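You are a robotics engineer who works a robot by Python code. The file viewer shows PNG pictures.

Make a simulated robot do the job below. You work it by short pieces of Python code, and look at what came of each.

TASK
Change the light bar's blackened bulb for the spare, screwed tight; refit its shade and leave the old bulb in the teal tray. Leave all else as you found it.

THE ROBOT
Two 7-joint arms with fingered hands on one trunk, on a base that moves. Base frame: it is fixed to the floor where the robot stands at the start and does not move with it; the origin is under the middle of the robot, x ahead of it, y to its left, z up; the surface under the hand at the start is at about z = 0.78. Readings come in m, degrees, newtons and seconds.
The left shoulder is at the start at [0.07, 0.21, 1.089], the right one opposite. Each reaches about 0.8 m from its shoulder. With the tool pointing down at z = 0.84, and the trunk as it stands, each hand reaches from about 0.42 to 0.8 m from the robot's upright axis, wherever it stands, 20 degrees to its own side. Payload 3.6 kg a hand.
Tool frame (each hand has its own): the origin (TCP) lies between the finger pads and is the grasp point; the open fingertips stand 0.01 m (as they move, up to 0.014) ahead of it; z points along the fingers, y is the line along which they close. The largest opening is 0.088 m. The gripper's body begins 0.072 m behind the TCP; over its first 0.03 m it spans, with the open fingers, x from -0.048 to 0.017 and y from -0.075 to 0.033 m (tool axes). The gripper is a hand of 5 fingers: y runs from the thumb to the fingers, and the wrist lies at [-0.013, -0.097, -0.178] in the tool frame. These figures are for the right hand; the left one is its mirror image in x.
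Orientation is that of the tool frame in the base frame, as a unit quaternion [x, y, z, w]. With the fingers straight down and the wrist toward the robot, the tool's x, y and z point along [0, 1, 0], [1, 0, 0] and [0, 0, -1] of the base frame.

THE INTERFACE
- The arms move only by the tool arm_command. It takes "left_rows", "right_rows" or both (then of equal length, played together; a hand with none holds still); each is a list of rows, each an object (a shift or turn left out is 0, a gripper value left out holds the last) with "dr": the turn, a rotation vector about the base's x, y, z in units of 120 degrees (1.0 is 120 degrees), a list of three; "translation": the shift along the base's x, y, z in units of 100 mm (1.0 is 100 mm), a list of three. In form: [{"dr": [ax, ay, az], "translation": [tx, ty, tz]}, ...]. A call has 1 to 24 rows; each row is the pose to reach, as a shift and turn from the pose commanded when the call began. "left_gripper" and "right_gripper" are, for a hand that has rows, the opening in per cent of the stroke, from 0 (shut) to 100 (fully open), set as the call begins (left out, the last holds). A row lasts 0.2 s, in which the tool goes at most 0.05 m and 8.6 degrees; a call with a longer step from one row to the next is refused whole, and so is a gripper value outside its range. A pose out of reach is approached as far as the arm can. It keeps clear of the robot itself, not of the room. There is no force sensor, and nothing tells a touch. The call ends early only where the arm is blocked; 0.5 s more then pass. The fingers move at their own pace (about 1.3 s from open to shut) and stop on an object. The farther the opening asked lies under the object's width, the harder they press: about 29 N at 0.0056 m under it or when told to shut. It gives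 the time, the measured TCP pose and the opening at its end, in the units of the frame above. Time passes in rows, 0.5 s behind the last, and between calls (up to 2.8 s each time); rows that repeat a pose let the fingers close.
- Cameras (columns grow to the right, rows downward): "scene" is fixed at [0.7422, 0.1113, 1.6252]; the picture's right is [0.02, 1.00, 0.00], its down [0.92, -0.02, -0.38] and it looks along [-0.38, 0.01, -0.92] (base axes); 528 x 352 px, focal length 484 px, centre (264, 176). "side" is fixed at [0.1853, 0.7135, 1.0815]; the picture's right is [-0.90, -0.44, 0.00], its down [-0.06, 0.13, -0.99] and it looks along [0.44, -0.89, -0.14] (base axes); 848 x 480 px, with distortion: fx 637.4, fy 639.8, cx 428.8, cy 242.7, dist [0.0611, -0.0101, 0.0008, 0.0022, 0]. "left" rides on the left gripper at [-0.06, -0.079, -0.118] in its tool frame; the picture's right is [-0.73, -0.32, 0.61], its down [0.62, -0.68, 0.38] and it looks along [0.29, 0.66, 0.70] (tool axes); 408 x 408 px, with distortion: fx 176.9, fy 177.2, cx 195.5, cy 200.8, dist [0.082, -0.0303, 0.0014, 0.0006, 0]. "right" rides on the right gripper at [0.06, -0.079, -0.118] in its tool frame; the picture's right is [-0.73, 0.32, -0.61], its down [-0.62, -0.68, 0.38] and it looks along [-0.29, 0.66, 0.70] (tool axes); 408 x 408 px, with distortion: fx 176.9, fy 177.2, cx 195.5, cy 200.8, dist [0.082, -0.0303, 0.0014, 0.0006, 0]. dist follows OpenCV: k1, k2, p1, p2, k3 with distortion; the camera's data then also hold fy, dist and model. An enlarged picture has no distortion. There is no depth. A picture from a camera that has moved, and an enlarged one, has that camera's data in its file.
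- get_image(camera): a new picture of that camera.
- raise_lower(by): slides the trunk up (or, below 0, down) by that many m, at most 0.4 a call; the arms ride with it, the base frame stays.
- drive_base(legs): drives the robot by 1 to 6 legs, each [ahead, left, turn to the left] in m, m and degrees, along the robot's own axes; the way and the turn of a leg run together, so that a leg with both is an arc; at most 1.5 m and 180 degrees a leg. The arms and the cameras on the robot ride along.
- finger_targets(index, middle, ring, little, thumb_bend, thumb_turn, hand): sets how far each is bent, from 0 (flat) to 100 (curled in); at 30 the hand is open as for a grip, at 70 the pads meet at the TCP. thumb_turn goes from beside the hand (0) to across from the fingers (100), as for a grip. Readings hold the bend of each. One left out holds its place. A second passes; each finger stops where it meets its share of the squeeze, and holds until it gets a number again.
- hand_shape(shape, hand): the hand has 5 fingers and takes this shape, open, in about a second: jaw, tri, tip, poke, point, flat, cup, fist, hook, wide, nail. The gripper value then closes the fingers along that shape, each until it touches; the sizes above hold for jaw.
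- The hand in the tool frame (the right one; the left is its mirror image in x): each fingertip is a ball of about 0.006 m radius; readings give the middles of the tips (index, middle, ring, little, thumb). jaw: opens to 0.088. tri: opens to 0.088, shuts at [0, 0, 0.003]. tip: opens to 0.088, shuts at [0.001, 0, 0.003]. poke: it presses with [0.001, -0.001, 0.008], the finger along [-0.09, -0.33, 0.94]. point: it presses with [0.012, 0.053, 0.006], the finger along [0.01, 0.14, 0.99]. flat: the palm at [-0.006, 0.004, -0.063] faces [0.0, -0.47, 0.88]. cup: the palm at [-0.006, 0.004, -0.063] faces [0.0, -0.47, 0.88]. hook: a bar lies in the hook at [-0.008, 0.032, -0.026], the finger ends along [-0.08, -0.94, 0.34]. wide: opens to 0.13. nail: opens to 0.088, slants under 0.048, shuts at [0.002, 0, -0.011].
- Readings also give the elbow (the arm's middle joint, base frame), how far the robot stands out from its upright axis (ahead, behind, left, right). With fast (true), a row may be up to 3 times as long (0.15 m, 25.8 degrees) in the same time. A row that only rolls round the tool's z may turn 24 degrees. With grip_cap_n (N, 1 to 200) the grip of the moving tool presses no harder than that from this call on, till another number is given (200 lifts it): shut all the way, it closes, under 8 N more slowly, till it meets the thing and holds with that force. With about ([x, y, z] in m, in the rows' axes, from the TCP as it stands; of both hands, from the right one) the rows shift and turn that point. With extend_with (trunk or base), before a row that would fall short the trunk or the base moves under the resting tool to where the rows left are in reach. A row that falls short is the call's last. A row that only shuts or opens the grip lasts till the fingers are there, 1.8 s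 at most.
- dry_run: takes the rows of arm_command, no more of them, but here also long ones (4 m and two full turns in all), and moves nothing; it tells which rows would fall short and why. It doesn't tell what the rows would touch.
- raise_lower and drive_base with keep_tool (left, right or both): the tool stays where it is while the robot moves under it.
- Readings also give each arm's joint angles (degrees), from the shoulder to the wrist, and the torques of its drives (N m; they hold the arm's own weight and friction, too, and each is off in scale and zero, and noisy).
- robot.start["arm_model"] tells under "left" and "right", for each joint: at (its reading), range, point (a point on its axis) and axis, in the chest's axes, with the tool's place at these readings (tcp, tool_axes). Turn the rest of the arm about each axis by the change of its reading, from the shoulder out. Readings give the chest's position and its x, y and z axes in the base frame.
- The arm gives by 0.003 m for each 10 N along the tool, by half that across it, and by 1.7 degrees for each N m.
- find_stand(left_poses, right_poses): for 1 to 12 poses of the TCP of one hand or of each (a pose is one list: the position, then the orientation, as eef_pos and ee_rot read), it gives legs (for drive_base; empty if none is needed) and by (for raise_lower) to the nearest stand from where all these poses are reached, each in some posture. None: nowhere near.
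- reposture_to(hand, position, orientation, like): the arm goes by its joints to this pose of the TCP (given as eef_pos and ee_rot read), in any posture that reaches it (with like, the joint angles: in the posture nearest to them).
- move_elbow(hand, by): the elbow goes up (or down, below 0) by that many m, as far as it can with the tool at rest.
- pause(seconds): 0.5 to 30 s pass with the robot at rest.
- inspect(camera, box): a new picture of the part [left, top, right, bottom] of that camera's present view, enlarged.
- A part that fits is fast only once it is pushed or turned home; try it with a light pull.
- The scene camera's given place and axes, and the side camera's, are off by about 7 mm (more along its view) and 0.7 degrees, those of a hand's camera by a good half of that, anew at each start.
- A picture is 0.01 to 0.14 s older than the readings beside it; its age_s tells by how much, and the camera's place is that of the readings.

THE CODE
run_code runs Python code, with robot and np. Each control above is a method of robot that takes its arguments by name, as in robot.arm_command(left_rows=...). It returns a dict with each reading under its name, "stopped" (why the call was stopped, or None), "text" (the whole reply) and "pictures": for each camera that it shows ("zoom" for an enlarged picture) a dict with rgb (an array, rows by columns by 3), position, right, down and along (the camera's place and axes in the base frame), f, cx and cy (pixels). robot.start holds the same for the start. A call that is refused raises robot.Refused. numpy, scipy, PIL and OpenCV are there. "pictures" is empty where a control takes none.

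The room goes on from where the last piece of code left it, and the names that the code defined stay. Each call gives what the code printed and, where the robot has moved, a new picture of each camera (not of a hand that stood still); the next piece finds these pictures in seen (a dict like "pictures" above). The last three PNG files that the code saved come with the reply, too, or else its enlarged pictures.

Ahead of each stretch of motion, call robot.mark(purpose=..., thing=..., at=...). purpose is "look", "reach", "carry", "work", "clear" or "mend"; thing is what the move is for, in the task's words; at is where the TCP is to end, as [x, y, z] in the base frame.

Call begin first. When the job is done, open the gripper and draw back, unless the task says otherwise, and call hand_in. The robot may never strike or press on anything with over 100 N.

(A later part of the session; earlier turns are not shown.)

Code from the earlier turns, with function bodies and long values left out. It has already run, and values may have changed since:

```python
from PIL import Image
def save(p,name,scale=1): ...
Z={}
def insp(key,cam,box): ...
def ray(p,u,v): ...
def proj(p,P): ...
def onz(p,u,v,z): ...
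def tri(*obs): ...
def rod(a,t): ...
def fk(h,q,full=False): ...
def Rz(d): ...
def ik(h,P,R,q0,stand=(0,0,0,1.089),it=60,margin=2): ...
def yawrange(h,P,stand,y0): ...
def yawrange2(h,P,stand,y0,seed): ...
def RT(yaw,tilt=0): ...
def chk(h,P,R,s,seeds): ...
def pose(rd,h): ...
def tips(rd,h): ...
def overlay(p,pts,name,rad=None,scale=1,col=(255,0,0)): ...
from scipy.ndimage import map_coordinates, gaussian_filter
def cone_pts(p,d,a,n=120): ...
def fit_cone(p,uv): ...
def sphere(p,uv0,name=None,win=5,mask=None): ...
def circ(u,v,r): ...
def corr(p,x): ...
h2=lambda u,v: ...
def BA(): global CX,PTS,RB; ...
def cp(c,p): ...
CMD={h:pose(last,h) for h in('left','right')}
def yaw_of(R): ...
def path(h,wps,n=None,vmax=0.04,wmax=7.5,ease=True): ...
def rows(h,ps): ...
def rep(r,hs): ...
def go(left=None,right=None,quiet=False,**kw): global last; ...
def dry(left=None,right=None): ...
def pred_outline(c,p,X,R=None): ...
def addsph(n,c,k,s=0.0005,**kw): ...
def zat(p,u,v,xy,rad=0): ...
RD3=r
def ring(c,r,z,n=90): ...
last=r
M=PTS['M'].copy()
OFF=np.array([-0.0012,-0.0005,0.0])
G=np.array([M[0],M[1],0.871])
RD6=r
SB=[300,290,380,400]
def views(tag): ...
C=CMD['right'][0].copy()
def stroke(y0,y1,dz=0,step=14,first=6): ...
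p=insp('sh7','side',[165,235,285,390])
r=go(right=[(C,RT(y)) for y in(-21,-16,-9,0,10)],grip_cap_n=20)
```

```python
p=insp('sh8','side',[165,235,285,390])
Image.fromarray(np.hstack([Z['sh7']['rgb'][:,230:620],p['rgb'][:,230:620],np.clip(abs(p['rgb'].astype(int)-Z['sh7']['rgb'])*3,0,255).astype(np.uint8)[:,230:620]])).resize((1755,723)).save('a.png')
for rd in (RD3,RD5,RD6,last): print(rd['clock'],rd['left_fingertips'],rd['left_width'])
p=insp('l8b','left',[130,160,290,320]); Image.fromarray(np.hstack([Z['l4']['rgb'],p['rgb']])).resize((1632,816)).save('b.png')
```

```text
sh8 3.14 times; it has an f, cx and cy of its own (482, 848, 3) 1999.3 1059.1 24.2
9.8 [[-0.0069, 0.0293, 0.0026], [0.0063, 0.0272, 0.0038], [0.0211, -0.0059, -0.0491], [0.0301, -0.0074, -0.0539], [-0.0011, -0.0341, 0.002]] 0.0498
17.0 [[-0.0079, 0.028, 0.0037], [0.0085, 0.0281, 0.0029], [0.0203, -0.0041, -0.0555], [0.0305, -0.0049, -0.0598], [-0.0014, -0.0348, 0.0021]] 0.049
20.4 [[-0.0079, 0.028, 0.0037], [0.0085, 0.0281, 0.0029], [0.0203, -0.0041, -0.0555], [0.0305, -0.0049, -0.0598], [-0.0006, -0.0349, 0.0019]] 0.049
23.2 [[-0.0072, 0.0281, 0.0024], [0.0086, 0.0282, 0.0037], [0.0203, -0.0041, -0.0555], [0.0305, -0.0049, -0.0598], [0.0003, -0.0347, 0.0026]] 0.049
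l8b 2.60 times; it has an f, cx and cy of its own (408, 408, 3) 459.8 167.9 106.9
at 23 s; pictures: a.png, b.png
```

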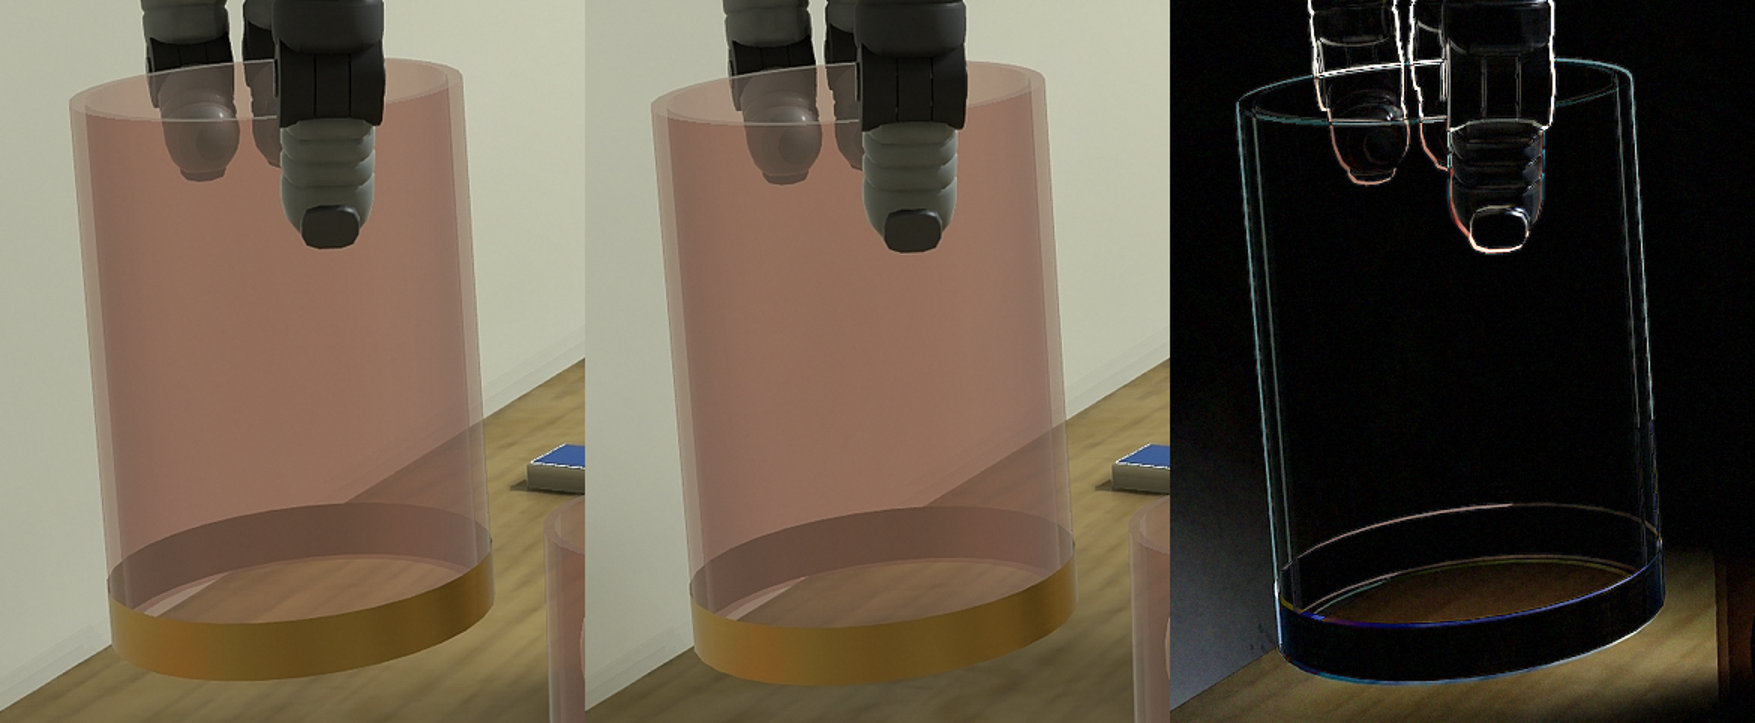

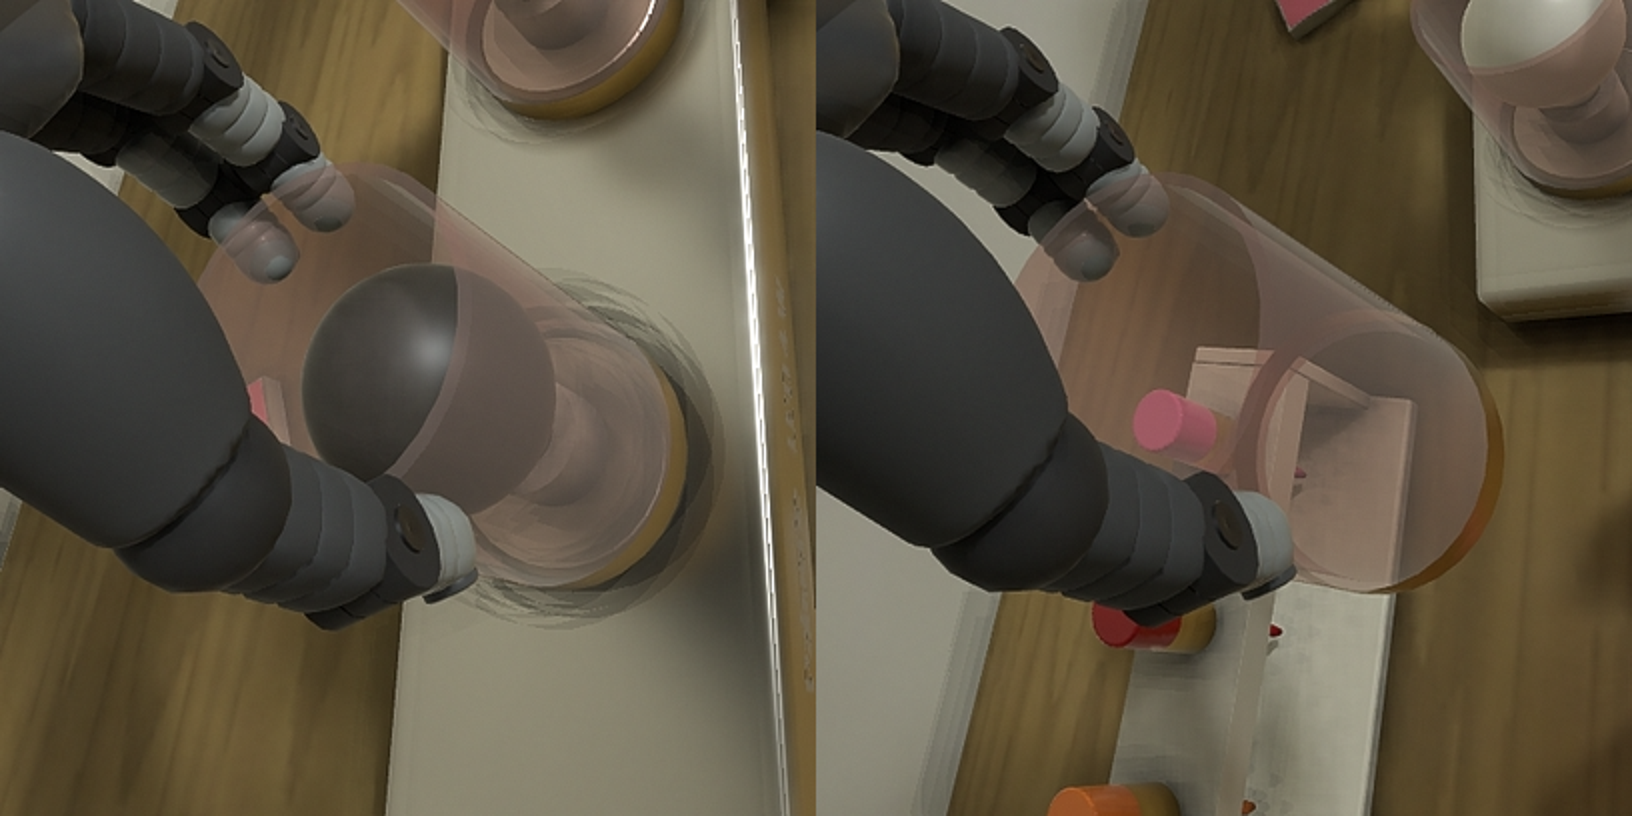

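```python
import io,contextlib
def bulb_side(p,X,name=None):
    """globe centre seen from the side camera, taken in the vertical plane through the socket"""
    with contextlib.redirect_stdout(io.StringIO()):
        uv,a=sphere(p,pred_outline('side',p,X),name=name,win=6,mask=lambda u,v:True)
    q=cp('side',p); o,d=ray(q,*uv); h=np.hypot(d[0],d[1]); L=np.hypot(*(M[:2]-o[:2])); Y=o+d/h*L
    lat=np.cross(np.r_[(M-o)[:2]/L,0],Y-M)[2]
    return Y[2],lat,np.linalg.norm(Y-o)*np.sin(a)
def top_side(p,X,half=0.011):
    """height from the top of the globe's outline only"""
    q=cp('side',p); best=[]
    im=gaussian_filter(p['rgb'].astype(float),(0.8,0.8,0))
    zs=np.arange(-0.004,0.0041,0.00005)
    for dz in zs:
        v=X+[0,0,dz]-q['position']; L=np.linalg.norm(v); a=np.arcsin(RB/L); k=1.0/p['f']
        c0=cone_pts(q,v/L,a-k,240); c1=cone_pts(q,v/L,a+k,240); cu,cv=proj(q,X+[0,0,dz])[0]
        m=(c0[:,1]<cv-0.6*a*p['f'])
        g=np.linalg.norm(np.stack([map_coordinates(im[...,j],c1[m][:,::-1].T,order=1)-map_coordinates(im[...,j],c0[m][:,::-1].T,order=1) for j in range(3)],1),axis=1)
        best.append(np.mean(np.minimum(g,40)))
    return X[2]+zs[int(np.argmax(best))]
for k in('s5','s6','s7','s8'): print(k,top_side(Z[k],M),bulb_side(Z[k],M))
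r=go(right=stroke(10,73,dz=0.002),grip_cap_n=10)
print(r['right_fingertips'])
views('9'); print(top_side(Z['s9'],M),bulb_side(Z['s9'],M))
```

```text
s5 0.8689615786292931 (np.float64(0.8692213497435234), np.float64(-5.5508782770940795e-06), np.float64(0.02207544221220211))
s6 0.8694615786292931 (np.float64(0.8695326547472146), np.float64(-0.00015371387619273933), np.float64(0.022264409037484945))
s7 0.8693615786292931 (np.float64(0.8694534330761767), np.float64(-2.9027569651206877e-05), np.float64(0.02221311521055907))
s8 0.8695115786292931 (np.float64(0.8696156764805476), np.float64(-0.0004439639427501785), np.float64(0.02243370973243059))
right t 25.0 P [0.5888 0.1331 0.8715] yaw 73.0 err mm [-1.7  0.1 -1.5] deg [ 0.  0. -0.] w 0.0363
   q [105.5, 22.4, -117.7, 95.0, -94.4, 33.0, -152.5] tau [15.76, 1.19, 7.03, -2.14, 0.05, -0.46, -0.06] bend [54.0, 54.0, 100.0, 100.0, 54.0, 100.0]
[[0.0076, 0.0239, 0.003], [-0.0073, 0.0234, 0.0028], [-0.022, -0.0044, -0.0549], [-0.0316, -0.0059, -0.0588], [0.0011, -0.0264, 0.0031]]
s9 4.42 times; it has an f, cx and cy of its own (482, 848, 3) 2816.1 815.5 -207.6
l9 6.18 times; it has an f, cx and cy of its own (408, 408, 3) 1093.6 -242.1 770.9
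r9 3.74 times; it has an f, cx and cy of its own (408, 408, 3) 662.0 242.4 61.3
0.8701615786292931 (np.float64(0.8697934208100659), np.float64(-0.0002872546964360532), np.float64(0.02255111844213033))
at 25 s; pictures: scene, right, side, v.png
```

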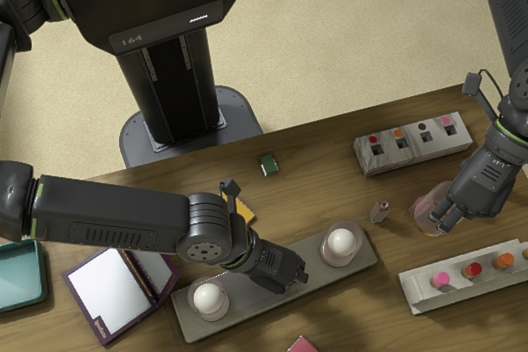

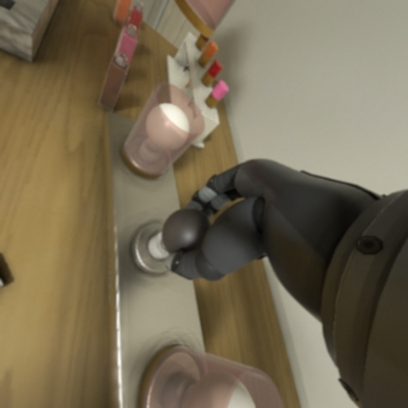

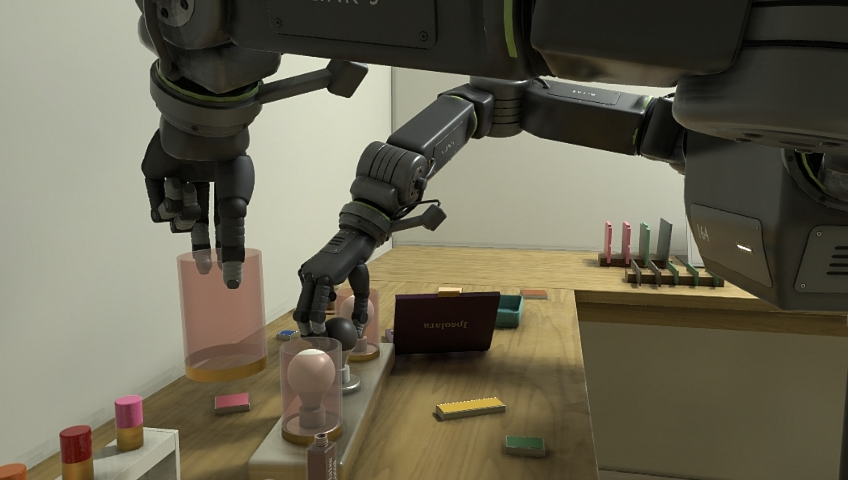

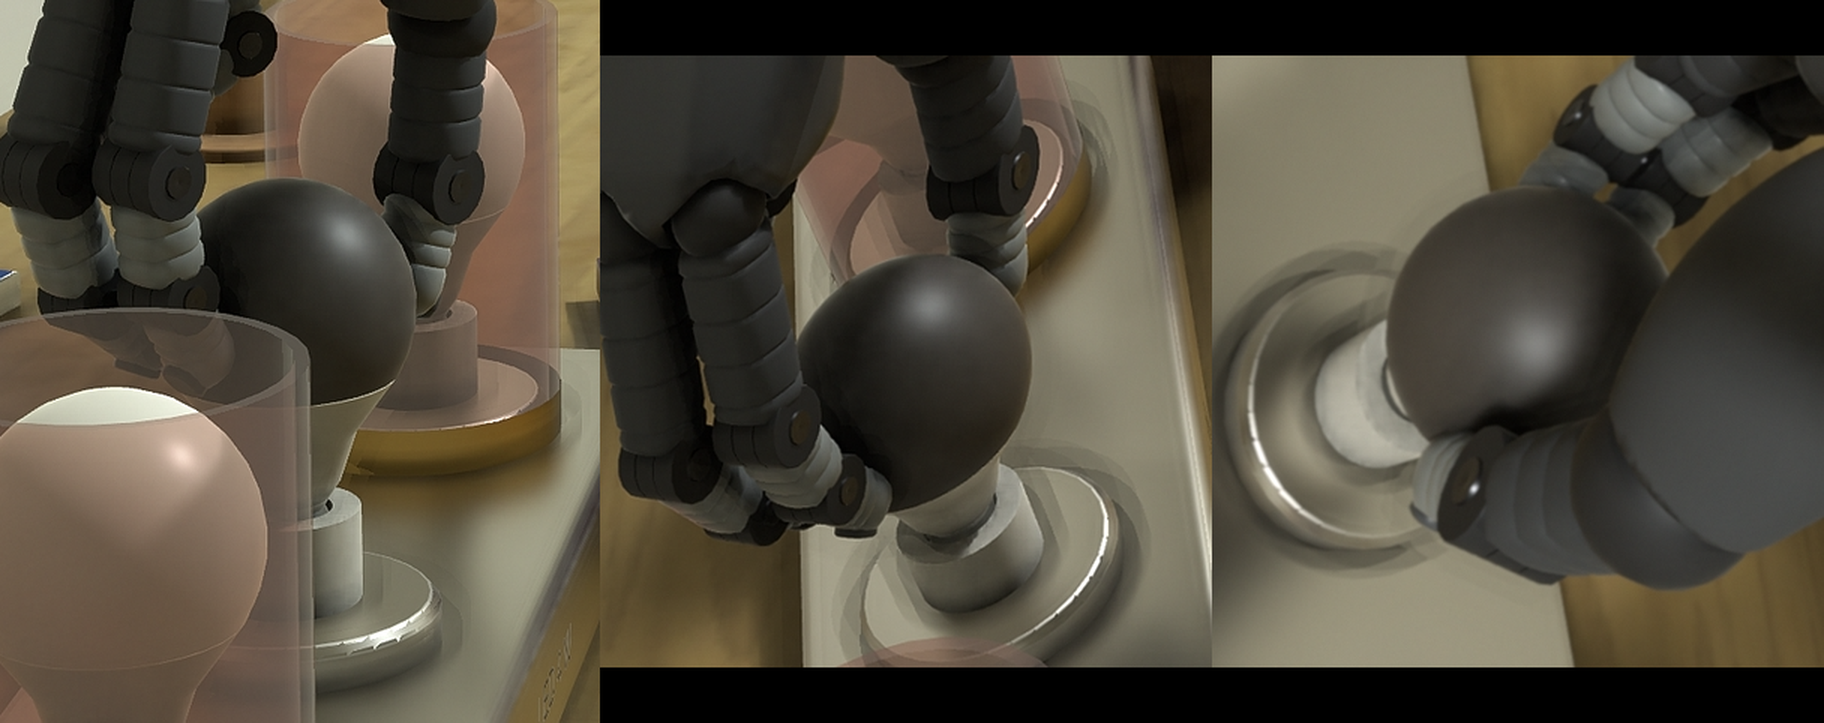

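```python
YA,YB=-39,81
OFF=np.array([-0.0015,-0.0001,0.0])
def back(y1,z,op=64,step=20):
    y0=yaw_of(CMD['right'][1]); P0=CMD['right'][0].copy(); P1=np.array([M[0],M[1],z])-OFF
    n=int(np.ceil(abs(y1-y0)/step))+1
    v=np.ones(n); v[0]=0.15; v[-1]=0.6; f=np.cumsum(v)/v.sum()
    if abs(y1-y0)*v.max()/v.sum()>23: 
        n+=1; v=np.ones(n); v[0]=0.15; v[-1]=0.6; f=np.cumsum(v)/v.sum()
    return go(right=[(P0+(P1-P0)*k,RT(y0+(y1-y0)*k)) for k in f],right_gripper=op)
zb=0.8702
d=dry(right=[(CMD['right'][0],RT(y)) for y in list(np.linspace(60,YA,7))+list(np.linspace(-20,YB,7))])
assert 'every row' in d['text']
r=back(YA,zb+0.0012); assert not r['stopped']
r=go(right=[CMD['right']]+stroke(YA,YB,dz=0.003,step=17),right_gripper=0,grip_cap_n=10)
print(r['right_fingertips'])
views('10'); zb=top_side(Z['s10'],np.r_[M[:2],zb]); print(zb)
```

```text
every row is in reach
right fingertips at the last pose, as now bent (base frame): [[0.585, 0.158, 0.87], [0.599, 0.155, 0.87], [0.609, 0.125, 0.928], [0.618, 0.123, 0.932], [0.583, 0.107, 0.87]]
right t 27.0 P [0.5889 0.1336 0.8712] yaw -39.1 err mm [-1.9  1.  -0.2] deg [-0.   0.1 -0.1] w 0.0573
   q [114.0, -13.0, -133.4, 71.6, -76.1, 81.3, -45.8] tau [14.3, 2.28, 2.87, -4.02, -0.34, 0.45, -0.02] bend [44.0, 45.0, 95.0, 97.0, 44.0, 99.0]
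right t 30.8 P [0.5883 0.1333 0.8726] yaw 81.5 err mm [-2.5  0.7 -1.8] deg [ 0.2 -0.5  0.5] w 0.0362
   q [103.8, 23.5, -115.4, 92.8, -84.2, 32.9, -170.8] tau [16.7, 1.2, 8.07, -1.97, 0.21, -0.58, -0.04] bend [53.0, 53.0, 100.0, 100.0, 54.0, 100.0]
[[0.0064, 0.0242, 0.0028], [-0.0075, 0.0246, 0.0034], [-0.0219, -0.004, -0.0547], [-0.0311, -0.0047, -0.0591], [0.0015, -0.0258, 0.002]]
s10 4.42 times; it has an f, cx and cy of its own (482, 848, 3) 2816.1 815.5 -207.6
l10 6.18 times; it has an f, cx and cy of its own (408, 408, 3) 1093.6 -242.1 770.9
r10 3.74 times; it has an f, cx and cy of its own (408, 408, 3) 662.0 242.4 61.3
0.8711
at 31 s; pictures: scene, right, side, v.png
```

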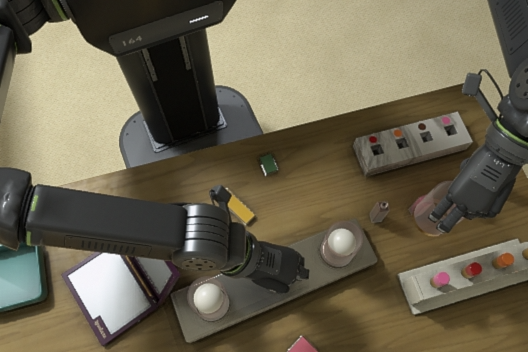

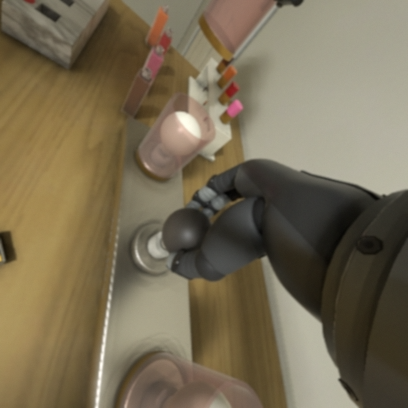

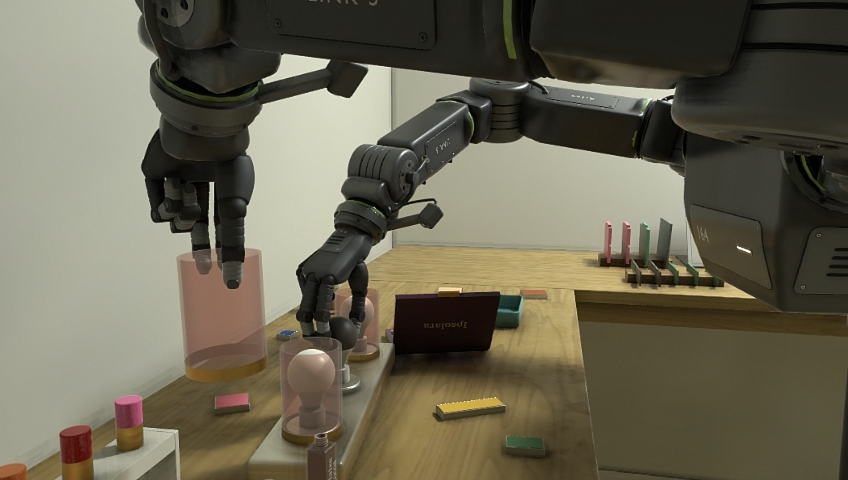

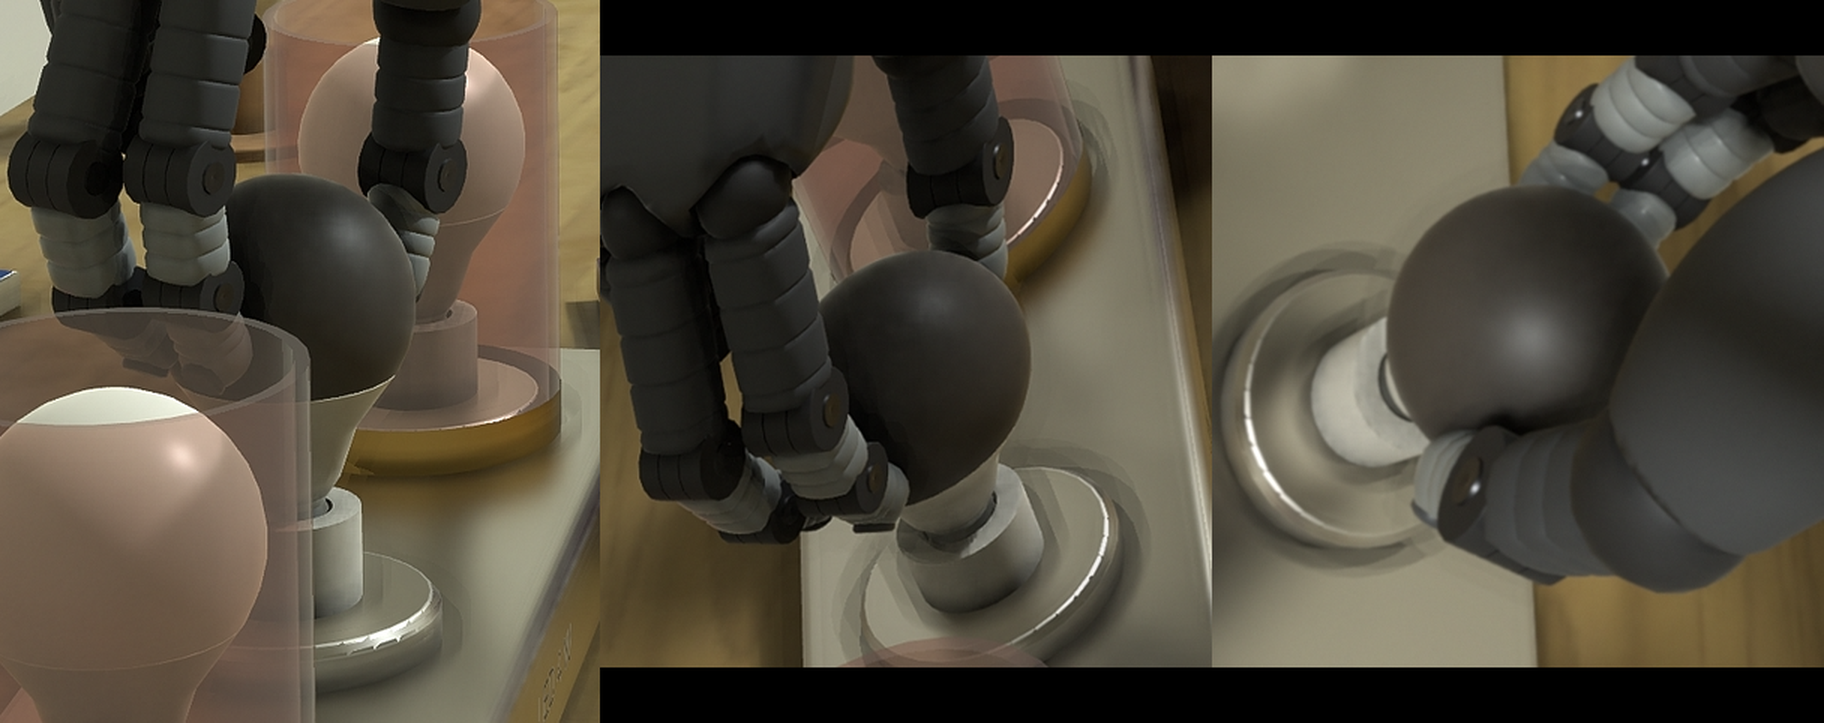

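```python
YA,YB=-38,79
turned=100+120; k=11
def unscrew_cycle():
    global zb,turned,k
    r=back(YA,zb+0.0012); assert not r['stopped']
    r=go(right=[CMD['right']]+stroke(YA,YB,dz=0.003,step=17),right_gripper=0,grip_cap_n=10); assert not r['stopped']
    print(r['right_fingertips'])
    views(str(k)); z=top_side(Z['s%d'%k],np.r_[M[:2],zb+0.001]); k+=1; turned+=YB-YA
    rise=z-zb; zb=z; print('turned',turned,'z',zb,'rise',rise); return rise
for i in range(2):
    rise=unscrew_cycle()
    if not 0.0004<rise<0.0016: break
```

```text
right t 32.9 P [0.5881 0.1339 0.8708] yaw -38.2 err mm [-2.7  1.3 -1.5] deg [ 0.   0.  -0.2] w 0.0577
   q [113.7, -12.6, -133.0, 72.3, -77.2, 80.9, -45.8] tau [14.83, 2.41, 2.92, -3.76, -0.34, 0.47, 0.0] bend [44.0, 45.0, 95.0, 97.0, 44.0, 99.0]
right t 36.0 P [0.5893 0.1323 0.8725] yaw 78.9 err mm [-1.5 -0.3 -2.8] deg [ 0.1 -0.1 -0.1] w 0.0364
   q [104.1, 23.4, -115.8, 93.2, -86.9, 33.1, -165.9] tau [17.89, 1.35, 8.47, -3.24, -0.18, -0.84, -0.08] bend [53.0, 54.0, 100.0, 100.0, 55.0, 100.0]
[[0.0064, 0.025, 0.003], [-0.0082, 0.0243, 0.003], [-0.0205, -0.0044, -0.0551], [-0.0305, -0.0048, -0.0586], [0.0016, -0.0247, 0.0023]]
s11 4.42 times; it has an f, cx and cy of its own (482, 848, 3) 2816.1 815.5 -207.6
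l11 6.18 times; it has an f, cx and cy of its own (408, 408, 3) 1093.6 -242.1 770.9
r11 3.74 times; it has an f, cx and cy of its own (408, 408, 3) 662.0 242.4 61.3
turned 337 z 0.87195 rise 0.0008500000000000174
right t 38.0 P [0.5887 0.131  0.8734] yaw -37.9 err mm [-2.1 -1.6  0.2] deg [-0.1  0.2  0.1] w 0.0565
   q [114.4, -12.7, -133.4, 72.8, -76.5, 80.7, -46.1] tau [14.66, 2.44, 2.95, -4.11, -0.36, 0.39, -0.07] bend [44.0, 45.0, 95.0, 96.0, 45.0, 99.0]
right t 41.1 P [0.5907 0.1324 0.8742] yaw 79.3 err mm [-0.1 -0.2 -2. ] deg [ 0.1 -0.2  0.3] w 0.0352
   q [104.2, 23.5, -115.6, 93.2, -86.3, 33.2, -166.8] tau [16.45, 1.22, 7.84, -1.81, 0.16, -0.45, -0.02] bend [53.0, 53.0, 100.0, 100.0, 54.0, 100.0]
[[0.0077, 0.0239, 0.0034], [-0.007, 0.0239, 0.0041], [-0.0208, -0.0048, -0.0541], [-0.0307, -0.0052, -0.0577], [-0.0007, -0.0263, 0.0018]]
s12 4.42 times; it has an f, cx and cy of its own (482, 848, 3) 2816.1 815.5 -207.6
l12 6.18 times; it has an f, cx and cy of its own (408, 408, 3) 1093.6 -242.1 770.9
r12 3.74 times; it has an f, cx and cy of its own (408, 408, 3) 662.0 242.4 61.3
turned 454 z 0.8727 rise 0.0007500000000000284
at 41 s; pictures: scene, side, v.png
```

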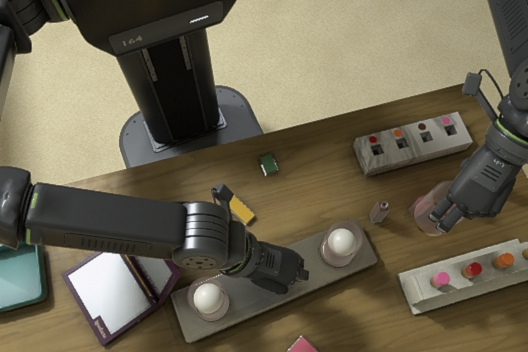

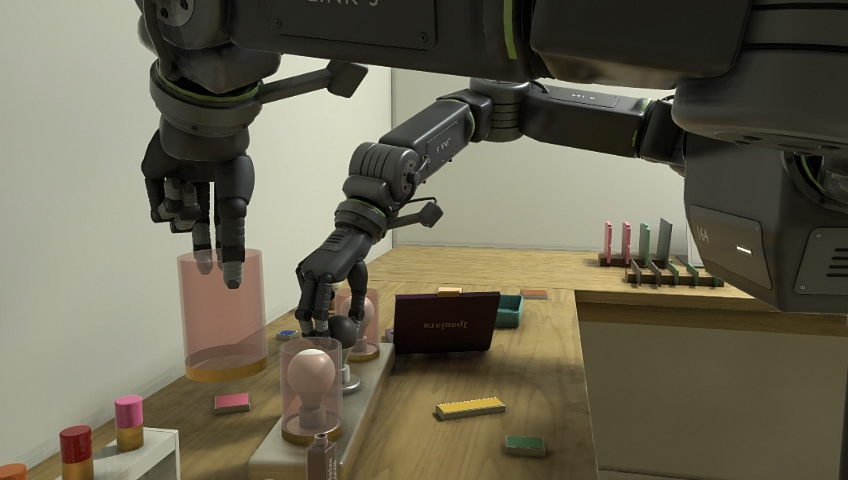

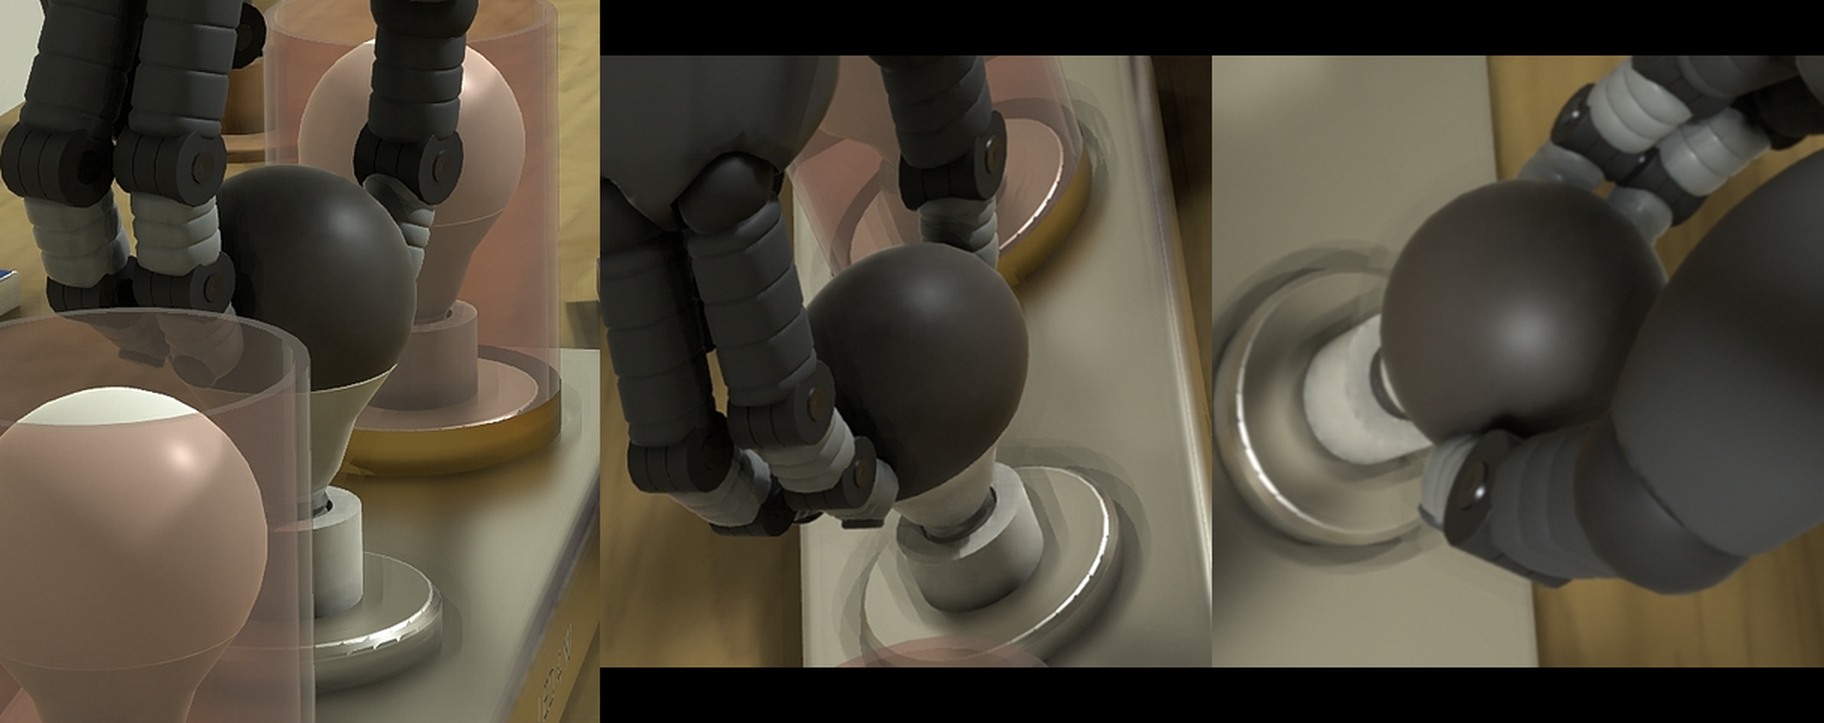

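```python
for i in range(3):
    rise=unscrew_cycle()
    if not 0.0004<rise<0.0014: break
```

```text
right t 43.1 P [0.5884 0.1305 0.8736] yaw -37.8 err mm [-2.4 -2.1 -0.3] deg [-0.1  0.1  0.2] w 0.0565
   q [114.8, -12.4, -133.1, 73.4, -76.6, 80.7, -46.0] tau [14.68, 2.4, 2.9, -4.12, -0.33, 0.47, -0.02] bend [44.0, 44.0, 95.0, 96.0, 46.0, 99.0]
right t 46.2 P [0.5892 0.1326 0.8761] yaw 79.1 err mm [-1.6 -0.  -0.8] deg [ 0.2 -0.1  0.1] w 0.0382
   q [104.1, 23.6, -115.0, 93.3, -86.5, 33.7, -166.4] tau [16.45, -0.25, 8.66, -1.36, 0.32, -1.08, 0.06] bend [52.0, 53.0, 100.0, 100.0, 51.0, 100.0]
[[0.0073, 0.0253, 0.0032], [-0.0076, 0.0242, 0.0029], [-0.0212, -0.0049, -0.0555], [-0.031, -0.0049, -0.0594], [-0.0003, -0.0254, 0.0022]]
s13 4.42 times; it has an f, cx and cy of its own (482, 848, 3) 2816.1 815.5 -207.6
l13 6.18 times; it has an f, cx and cy of its own (408, 408, 3) 1093.6 -242.1 770.9
r13 3.74 times; it has an f, cx and cy of its own (408, 408, 3) 662.0 242.4 61.3
turned 571 z 0.8731 rise 0.00039999999999995595
at 46 s; pictures: scene, side, v.png
```

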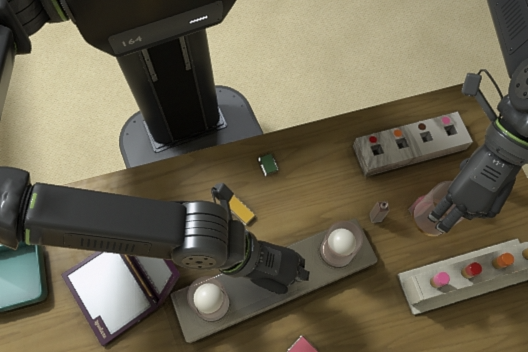

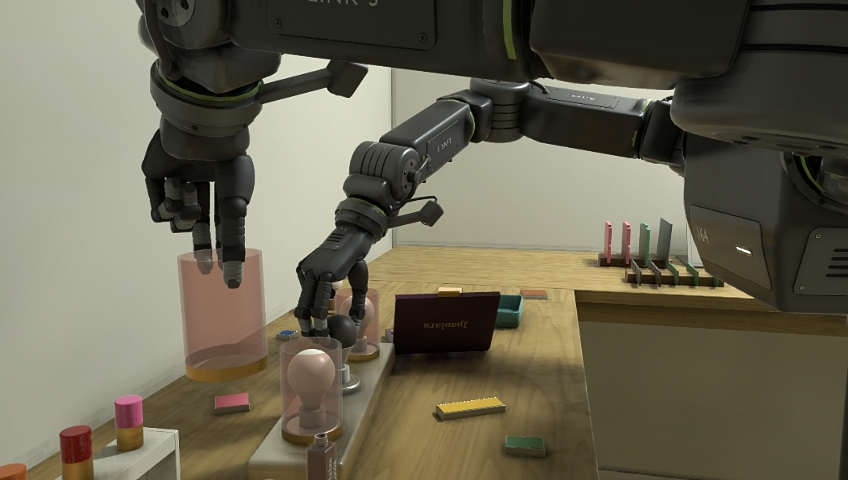

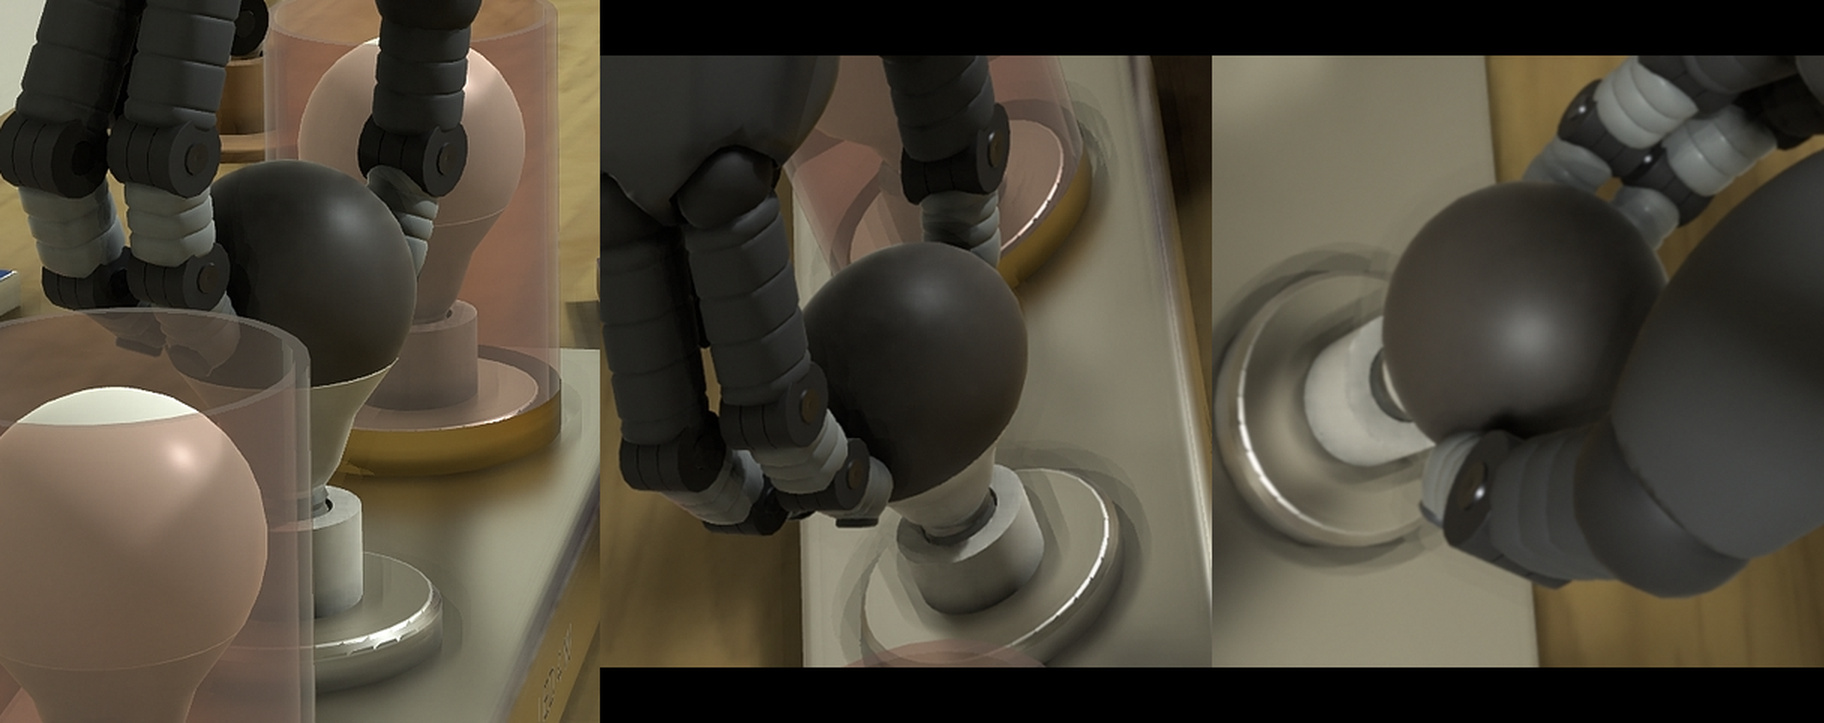

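```python
def top_z(p,dark=True):
    q=cp('side',p); u0=proj(q,M)[0][0]; im=gaussian_filter(p['rgb'].astype(float).sum(2),0.7); zs=[]
    for u in range(int(u0)-4,int(u0)+34,2):
        v0=int(proj(q,np.r_[M[:2],zb+RB])[0][1]); col=im[v0-22:v0+22,u]; g=np.diff(col)*(-1 if dark else 1); j=g.argmax()
        if 0<j<len(g)-1: j=j+0.5*(g[j-1]-g[j+1])/(g[j-1]-2*g[j]+g[j+1])
        o,d=ray(q,u,v0-22+j+0.5)
        f=lambda z:np.linalg.norm(np.cross(np.r_[M[:2],z]-o,d))-RB
        from scipy.optimize import brentq
        zr=zat(q,u,v0-22+j+0.5,M)
        try: zs.append(brentq(f,zr-0.04,zr))
        except Exception: pass
    return float(np.median(zs))
for kk in range(8,14): print(kk,round(top_z(Z['s%d'%kk]),5))
```

```text
8 0.86962
9 0.87014
10 0.87085
11 0.87172
12 0.87251
13 0.87329
at 46 s; pictures: none, as the robot has not moved
```

```python
zb=0.8733
def unscrew_cycle():
    global zb,turned,k
    r=back(YA,zb+0.0012); assert not r['stopped']
    r=go(right=[CMD['right']]+stroke(YA,YB,dz=0.0032,step=17),right_gripper=0,grip_cap_n=10); assert not r['stopped']
    print(r['right_fingertips'])
    views(str(k)); z=top_z(Z['s%d'%k]); k+=1; turned+=YB-YA
    rise=z-zb; zb=z; print('turned',turned,'z',zb,'rise',rise); return rise
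for i in range(3):
    rise=unscrew_cycle()
    if not 0.0005<rise<0.0012: break
```

```text
right t 48.2 P [0.5891 0.1321 0.8749] yaw -38.0 err mm [-1.7 -0.5  0.4] deg [-0.1 -0.1 -0. ] w 0.0556
   q [114.7, -12.8, -133.5, 72.4, -76.1, 80.6, -46.6] tau [14.66, 2.62, 2.9, -4.1, -0.36, 0.41, -0.08] bend [44.0, 44.0, 95.0, 96.0, 46.0, 99.0]
right t 51.3 P [0.5882 0.1335 0.8758] yaw 79.1 err mm [-2.6  0.9 -1.9] deg [ 0.1 -0.   0.1] w 0.0357
   q [104.1, 23.5, -115.3, 93.2, -86.2, 33.5, -166.6] tau [16.1, 1.65, 7.03, -2.43, -0.05, -0.33, -0.07] bend [53.0, 53.0, 100.0, 100.0, 54.0, 100.0]
[[0.0066, 0.0238, 0.0039], [-0.0074, 0.0255, 0.0033], [-0.0203, -0.0055, -0.0554], [-0.0316, -0.005, -0.0584], [0.0003, -0.0242, 0.0026]]
s14 4.42 times; it has an f, cx and cy of its own (482, 848, 3) 2816.1 815.5 -207.6
l14 6.18 times; it has an f, cx and cy of its own (408, 408, 3) 1093.6 -242.1 770.9
r14 3.74 times; it has an f, cx and cy of its own (408, 408, 3) 662.0 242.4 61.3
turned 688 z 0.8741313572014169 rise 0.0008313572014169157
right t 53.3 P [0.5899 0.1322 0.8762] yaw -38.2 err mm [-0.9 -0.4  0.9] deg [-0.1 -0.2 -0.2] w 0.0568
   q [115.1, -12.7, -133.4, 72.9, -76.1, 80.7, -46.3] tau [14.59, 2.56, 2.86, -4.08, -0.35, 0.37, -0.06] bend [44.0, 45.0, 95.0, 96.0, 45.0, 99.0]
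right t 56.5 P [0.5896 0.1332 0.8769] yaw 79.3 err mm [-1.2  0.6 -1.6] deg [ 0.1 -0.4  0.3] w 0.0355
   q [103.9, 23.7, -115.0, 93.3, -86.8, 33.5, -166.7] tau [15.16, 0.76, 6.94, -1.07, 0.31, -0.13, 0.0] bend [53.0, 53.0, 100.0, 100.0, 54.0, 100.0]
[[0.0082, 0.0241, 0.0031], [-0.007, 0.0239, 0.0029], [-0.0208, -0.0035, -0.0546], [-0.0311, -0.0052, -0.0587], [-0.0001, -0.0243, 0.0022]]
s15 4.42 times; it has an f, cx and cy of its own (482, 848, 3) 2816.1 815.5 -207.6
l15 6.18 times; it has an f, cx and cy of its own (408, 408, 3) 1093.6 -242.1 770.9
r15 3.74 times; it has an f, cx and cy of its own (408, 408, 3) 662.0 242.4 61.3
turned 805 z 0.8749504549108614 rise 0.0008190977094445495
right t 58.5 P [0.5887 0.1323 0.8755] yaw -37.9 err mm [-2.1 -0.3 -0.7] deg [-0.3  0.   0.1] w 0.0564
   q [115.1, -12.9, -133.4, 72.6, -75.9, 80.8, -46.5] tau [13.86, 2.57, 2.93, -4.0, -0.36, 0.44, -0.03] bend [44.0, 44.0, 95.0, 96.0, 45.0, 99.0]
right t 61.8 P [0.5888 0.1321 0.8772] yaw 79.0 err mm [-2.  -0.5 -2.2] deg [-0.  -0.1 -0. ] w 0.0366
   q [104.2, 23.5, -115.3, 93.2, -86.3, 33.6, -166.5] tau [16.53, 1.39, 7.8, -2.89, -0.17, -0.71, -0.08] bend [52.0, 53.0, 100.0, 100.0, 55.0, 100.0]
[[0.0077, 0.0252, 0.0041], [-0.0066, 0.026, 0.0023], [-0.0211, -0.0043, -0.0548], [-0.031, -0.0041, -0.0591], [-0.0002, -0.0256, 0.0021]]
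s16 4.42 times; it has an f, cx and cy of its own (482, 848, 3) 2816.1 815.5 -207.6
l16 6.18 times; it has an f, cx and cy of its own (408, 408, 3) 1093.6 -242.1 770.9
r16 3.74 times; it has an f, cx and cy of its own (408, 408, 3) 662.0 242.4 61.3
turned 922 z 0.87581442302966 rise 0.0008639681187985193
at 62 s; pictures: scene, side, v.png
```

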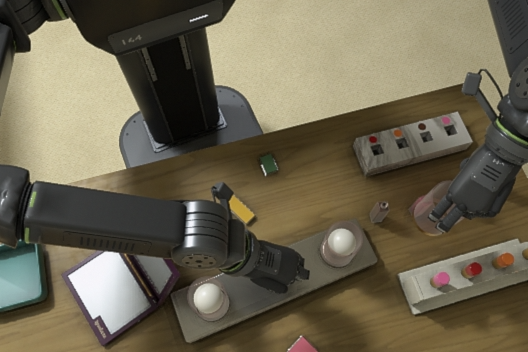

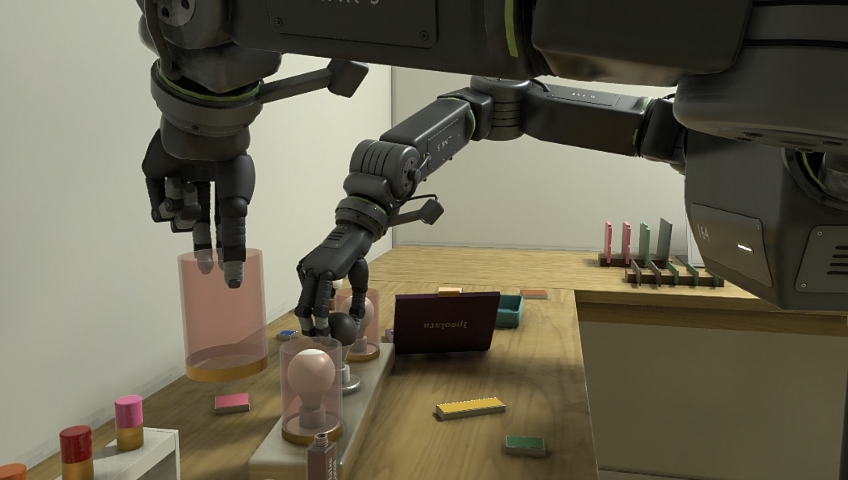

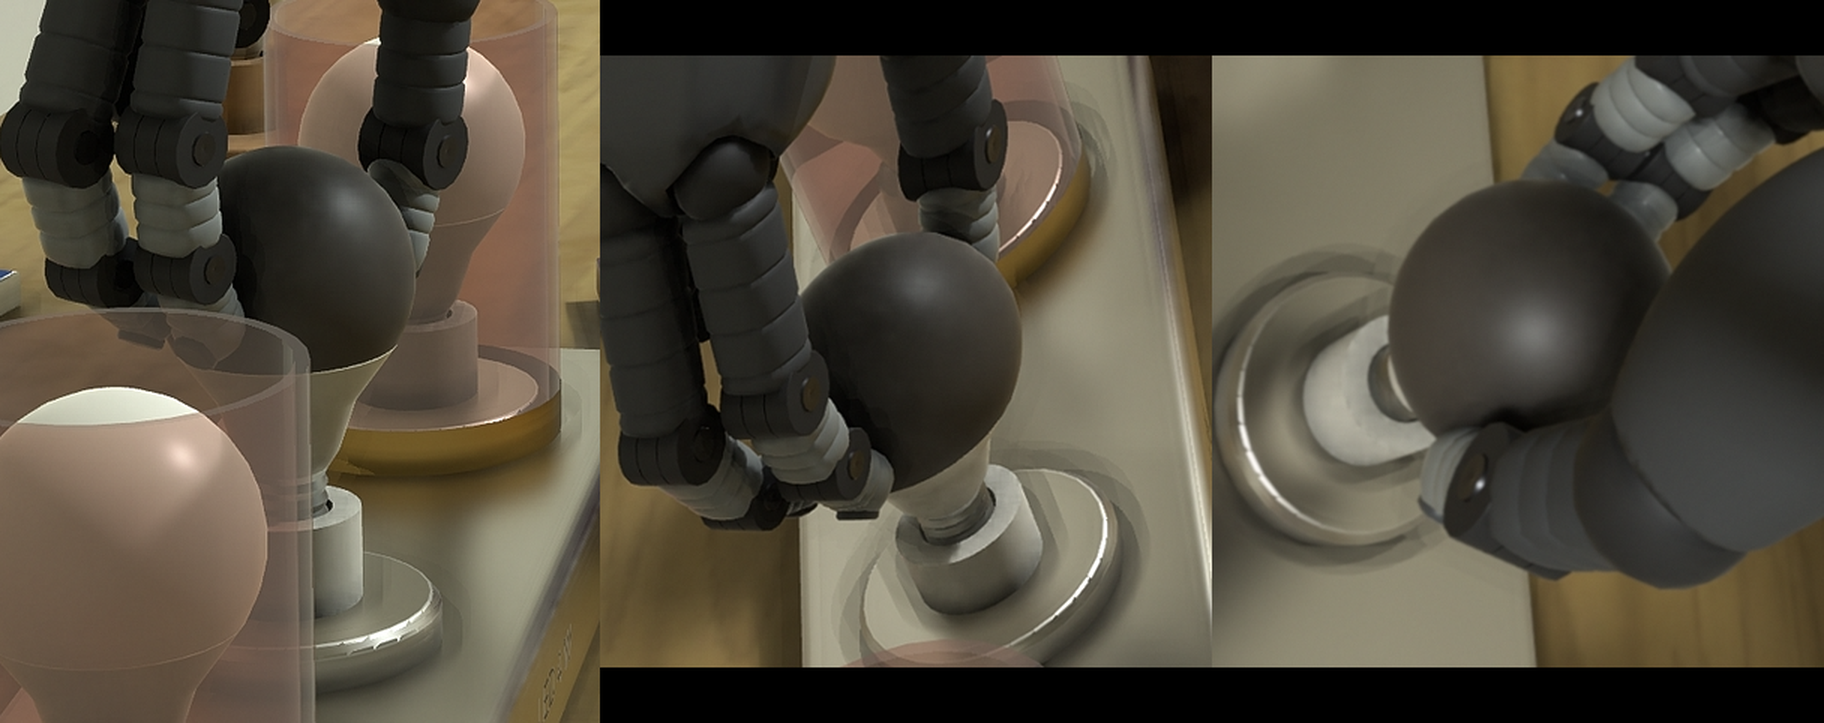

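```python
for i in range(2):
    rise=unscrew_cycle()
    if not 0.00065<rise<0.0011: break
```

```text
right t 63.8 P [0.5885 0.1321 0.8774] yaw -38.0 err mm [-2.3 -0.5  0.4] deg [-0.1 -0.1 -0. ] w 0.0585
   q [114.8, -12.7, -133.3, 72.9, -76.4, 80.8, -46.0] tau [13.9, 2.38, 2.86, -3.86, -0.39, 0.42, -0.07] bend [44.0, 44.0, 95.0, 96.0, 44.0, 100.0]
right t 66.9 P [0.591  0.1332 0.878 ] yaw 79.1 err mm [ 0.2  0.6 -2.2] deg [ 0.4 -0.4  0.1] w 0.0361
   q [104.2, 23.8, -115.1, 93.3, -86.7, 33.4, -166.6] tau [17.65, 1.95, 8.34, -2.84, -0.09, -0.71, -0.07] bend [53.0, 54.0, 100.0, 100.0, 54.0, 100.0]
[[0.0069, 0.0237, 0.0022], [-0.007, 0.0232, 0.0044], [-0.0209, -0.0056, -0.0541], [-0.0306, -0.0057, -0.0581], [0.001, -0.0264, 0.0037]]
s17 4.42 times; it has an f, cx and cy of its own (482, 848, 3) 2816.1 815.5 -207.6
l17 6.18 times; it has an f, cx and cy of its own (408, 408, 3) 1093.6 -242.1 770.9
r17 3.74 times; it has an f, cx and cy of its own (408, 408, 3) 662.0 242.4 61.3
turned 1039 z 0.8765623807671132 rise 0.0007479577374532864
right t 69.0 P [0.5889 0.1326 0.8787] yaw -38.2 err mm [-1.9 -0.   0.9] deg [ 0.1 -0.1 -0.2] w 0.0575
   q [115.0, -12.5, -133.1, 73.0, -76.4, 80.8, -46.0] tau [14.53, 2.35, 2.79, -4.08, -0.34, 0.47, -0.05] bend [44.0, 44.0, 95.0, 96.0, 44.0, 99.0]
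right t 72.1 P [0.587  0.1328 0.8784] yaw 78.9 err mm [-3.8  0.2 -2.6] deg [ 0.1 -0.  -0.1] w 0.0357
   q [104.6, 23.4, -115.3, 93.3, -86.0, 33.7, -166.2] tau [16.81, -0.08, 8.55, -1.75, 0.15, -0.83, 0.06] bend [53.0, 54.0, 100.0, 100.0, 53.0, 100.0]
[[0.0071, 0.0235, 0.0032], [-0.0078, 0.0245, 0.0025], [-0.0207, -0.0045, -0.0549], [-0.0311, -0.0053, -0.0586], [-0.0001, -0.0257, 0.003]]
s18 4.42 times; it has an f, cx and cy of its own (482, 848, 3) 2816.1 815.5 -207.6
l18 6.18 times; it has an f, cx and cy of its own (408, 408, 3) 1093.6 -242.1 770.9
r18 3.74 times; it has an f, cx and cy of its own (408, 408, 3) 662.0 242.4 61.3
turned 1156 z 0.8774813265535882 rise 0.0009189457864750006
at 72 s; pictures: scene, side, v.png
```

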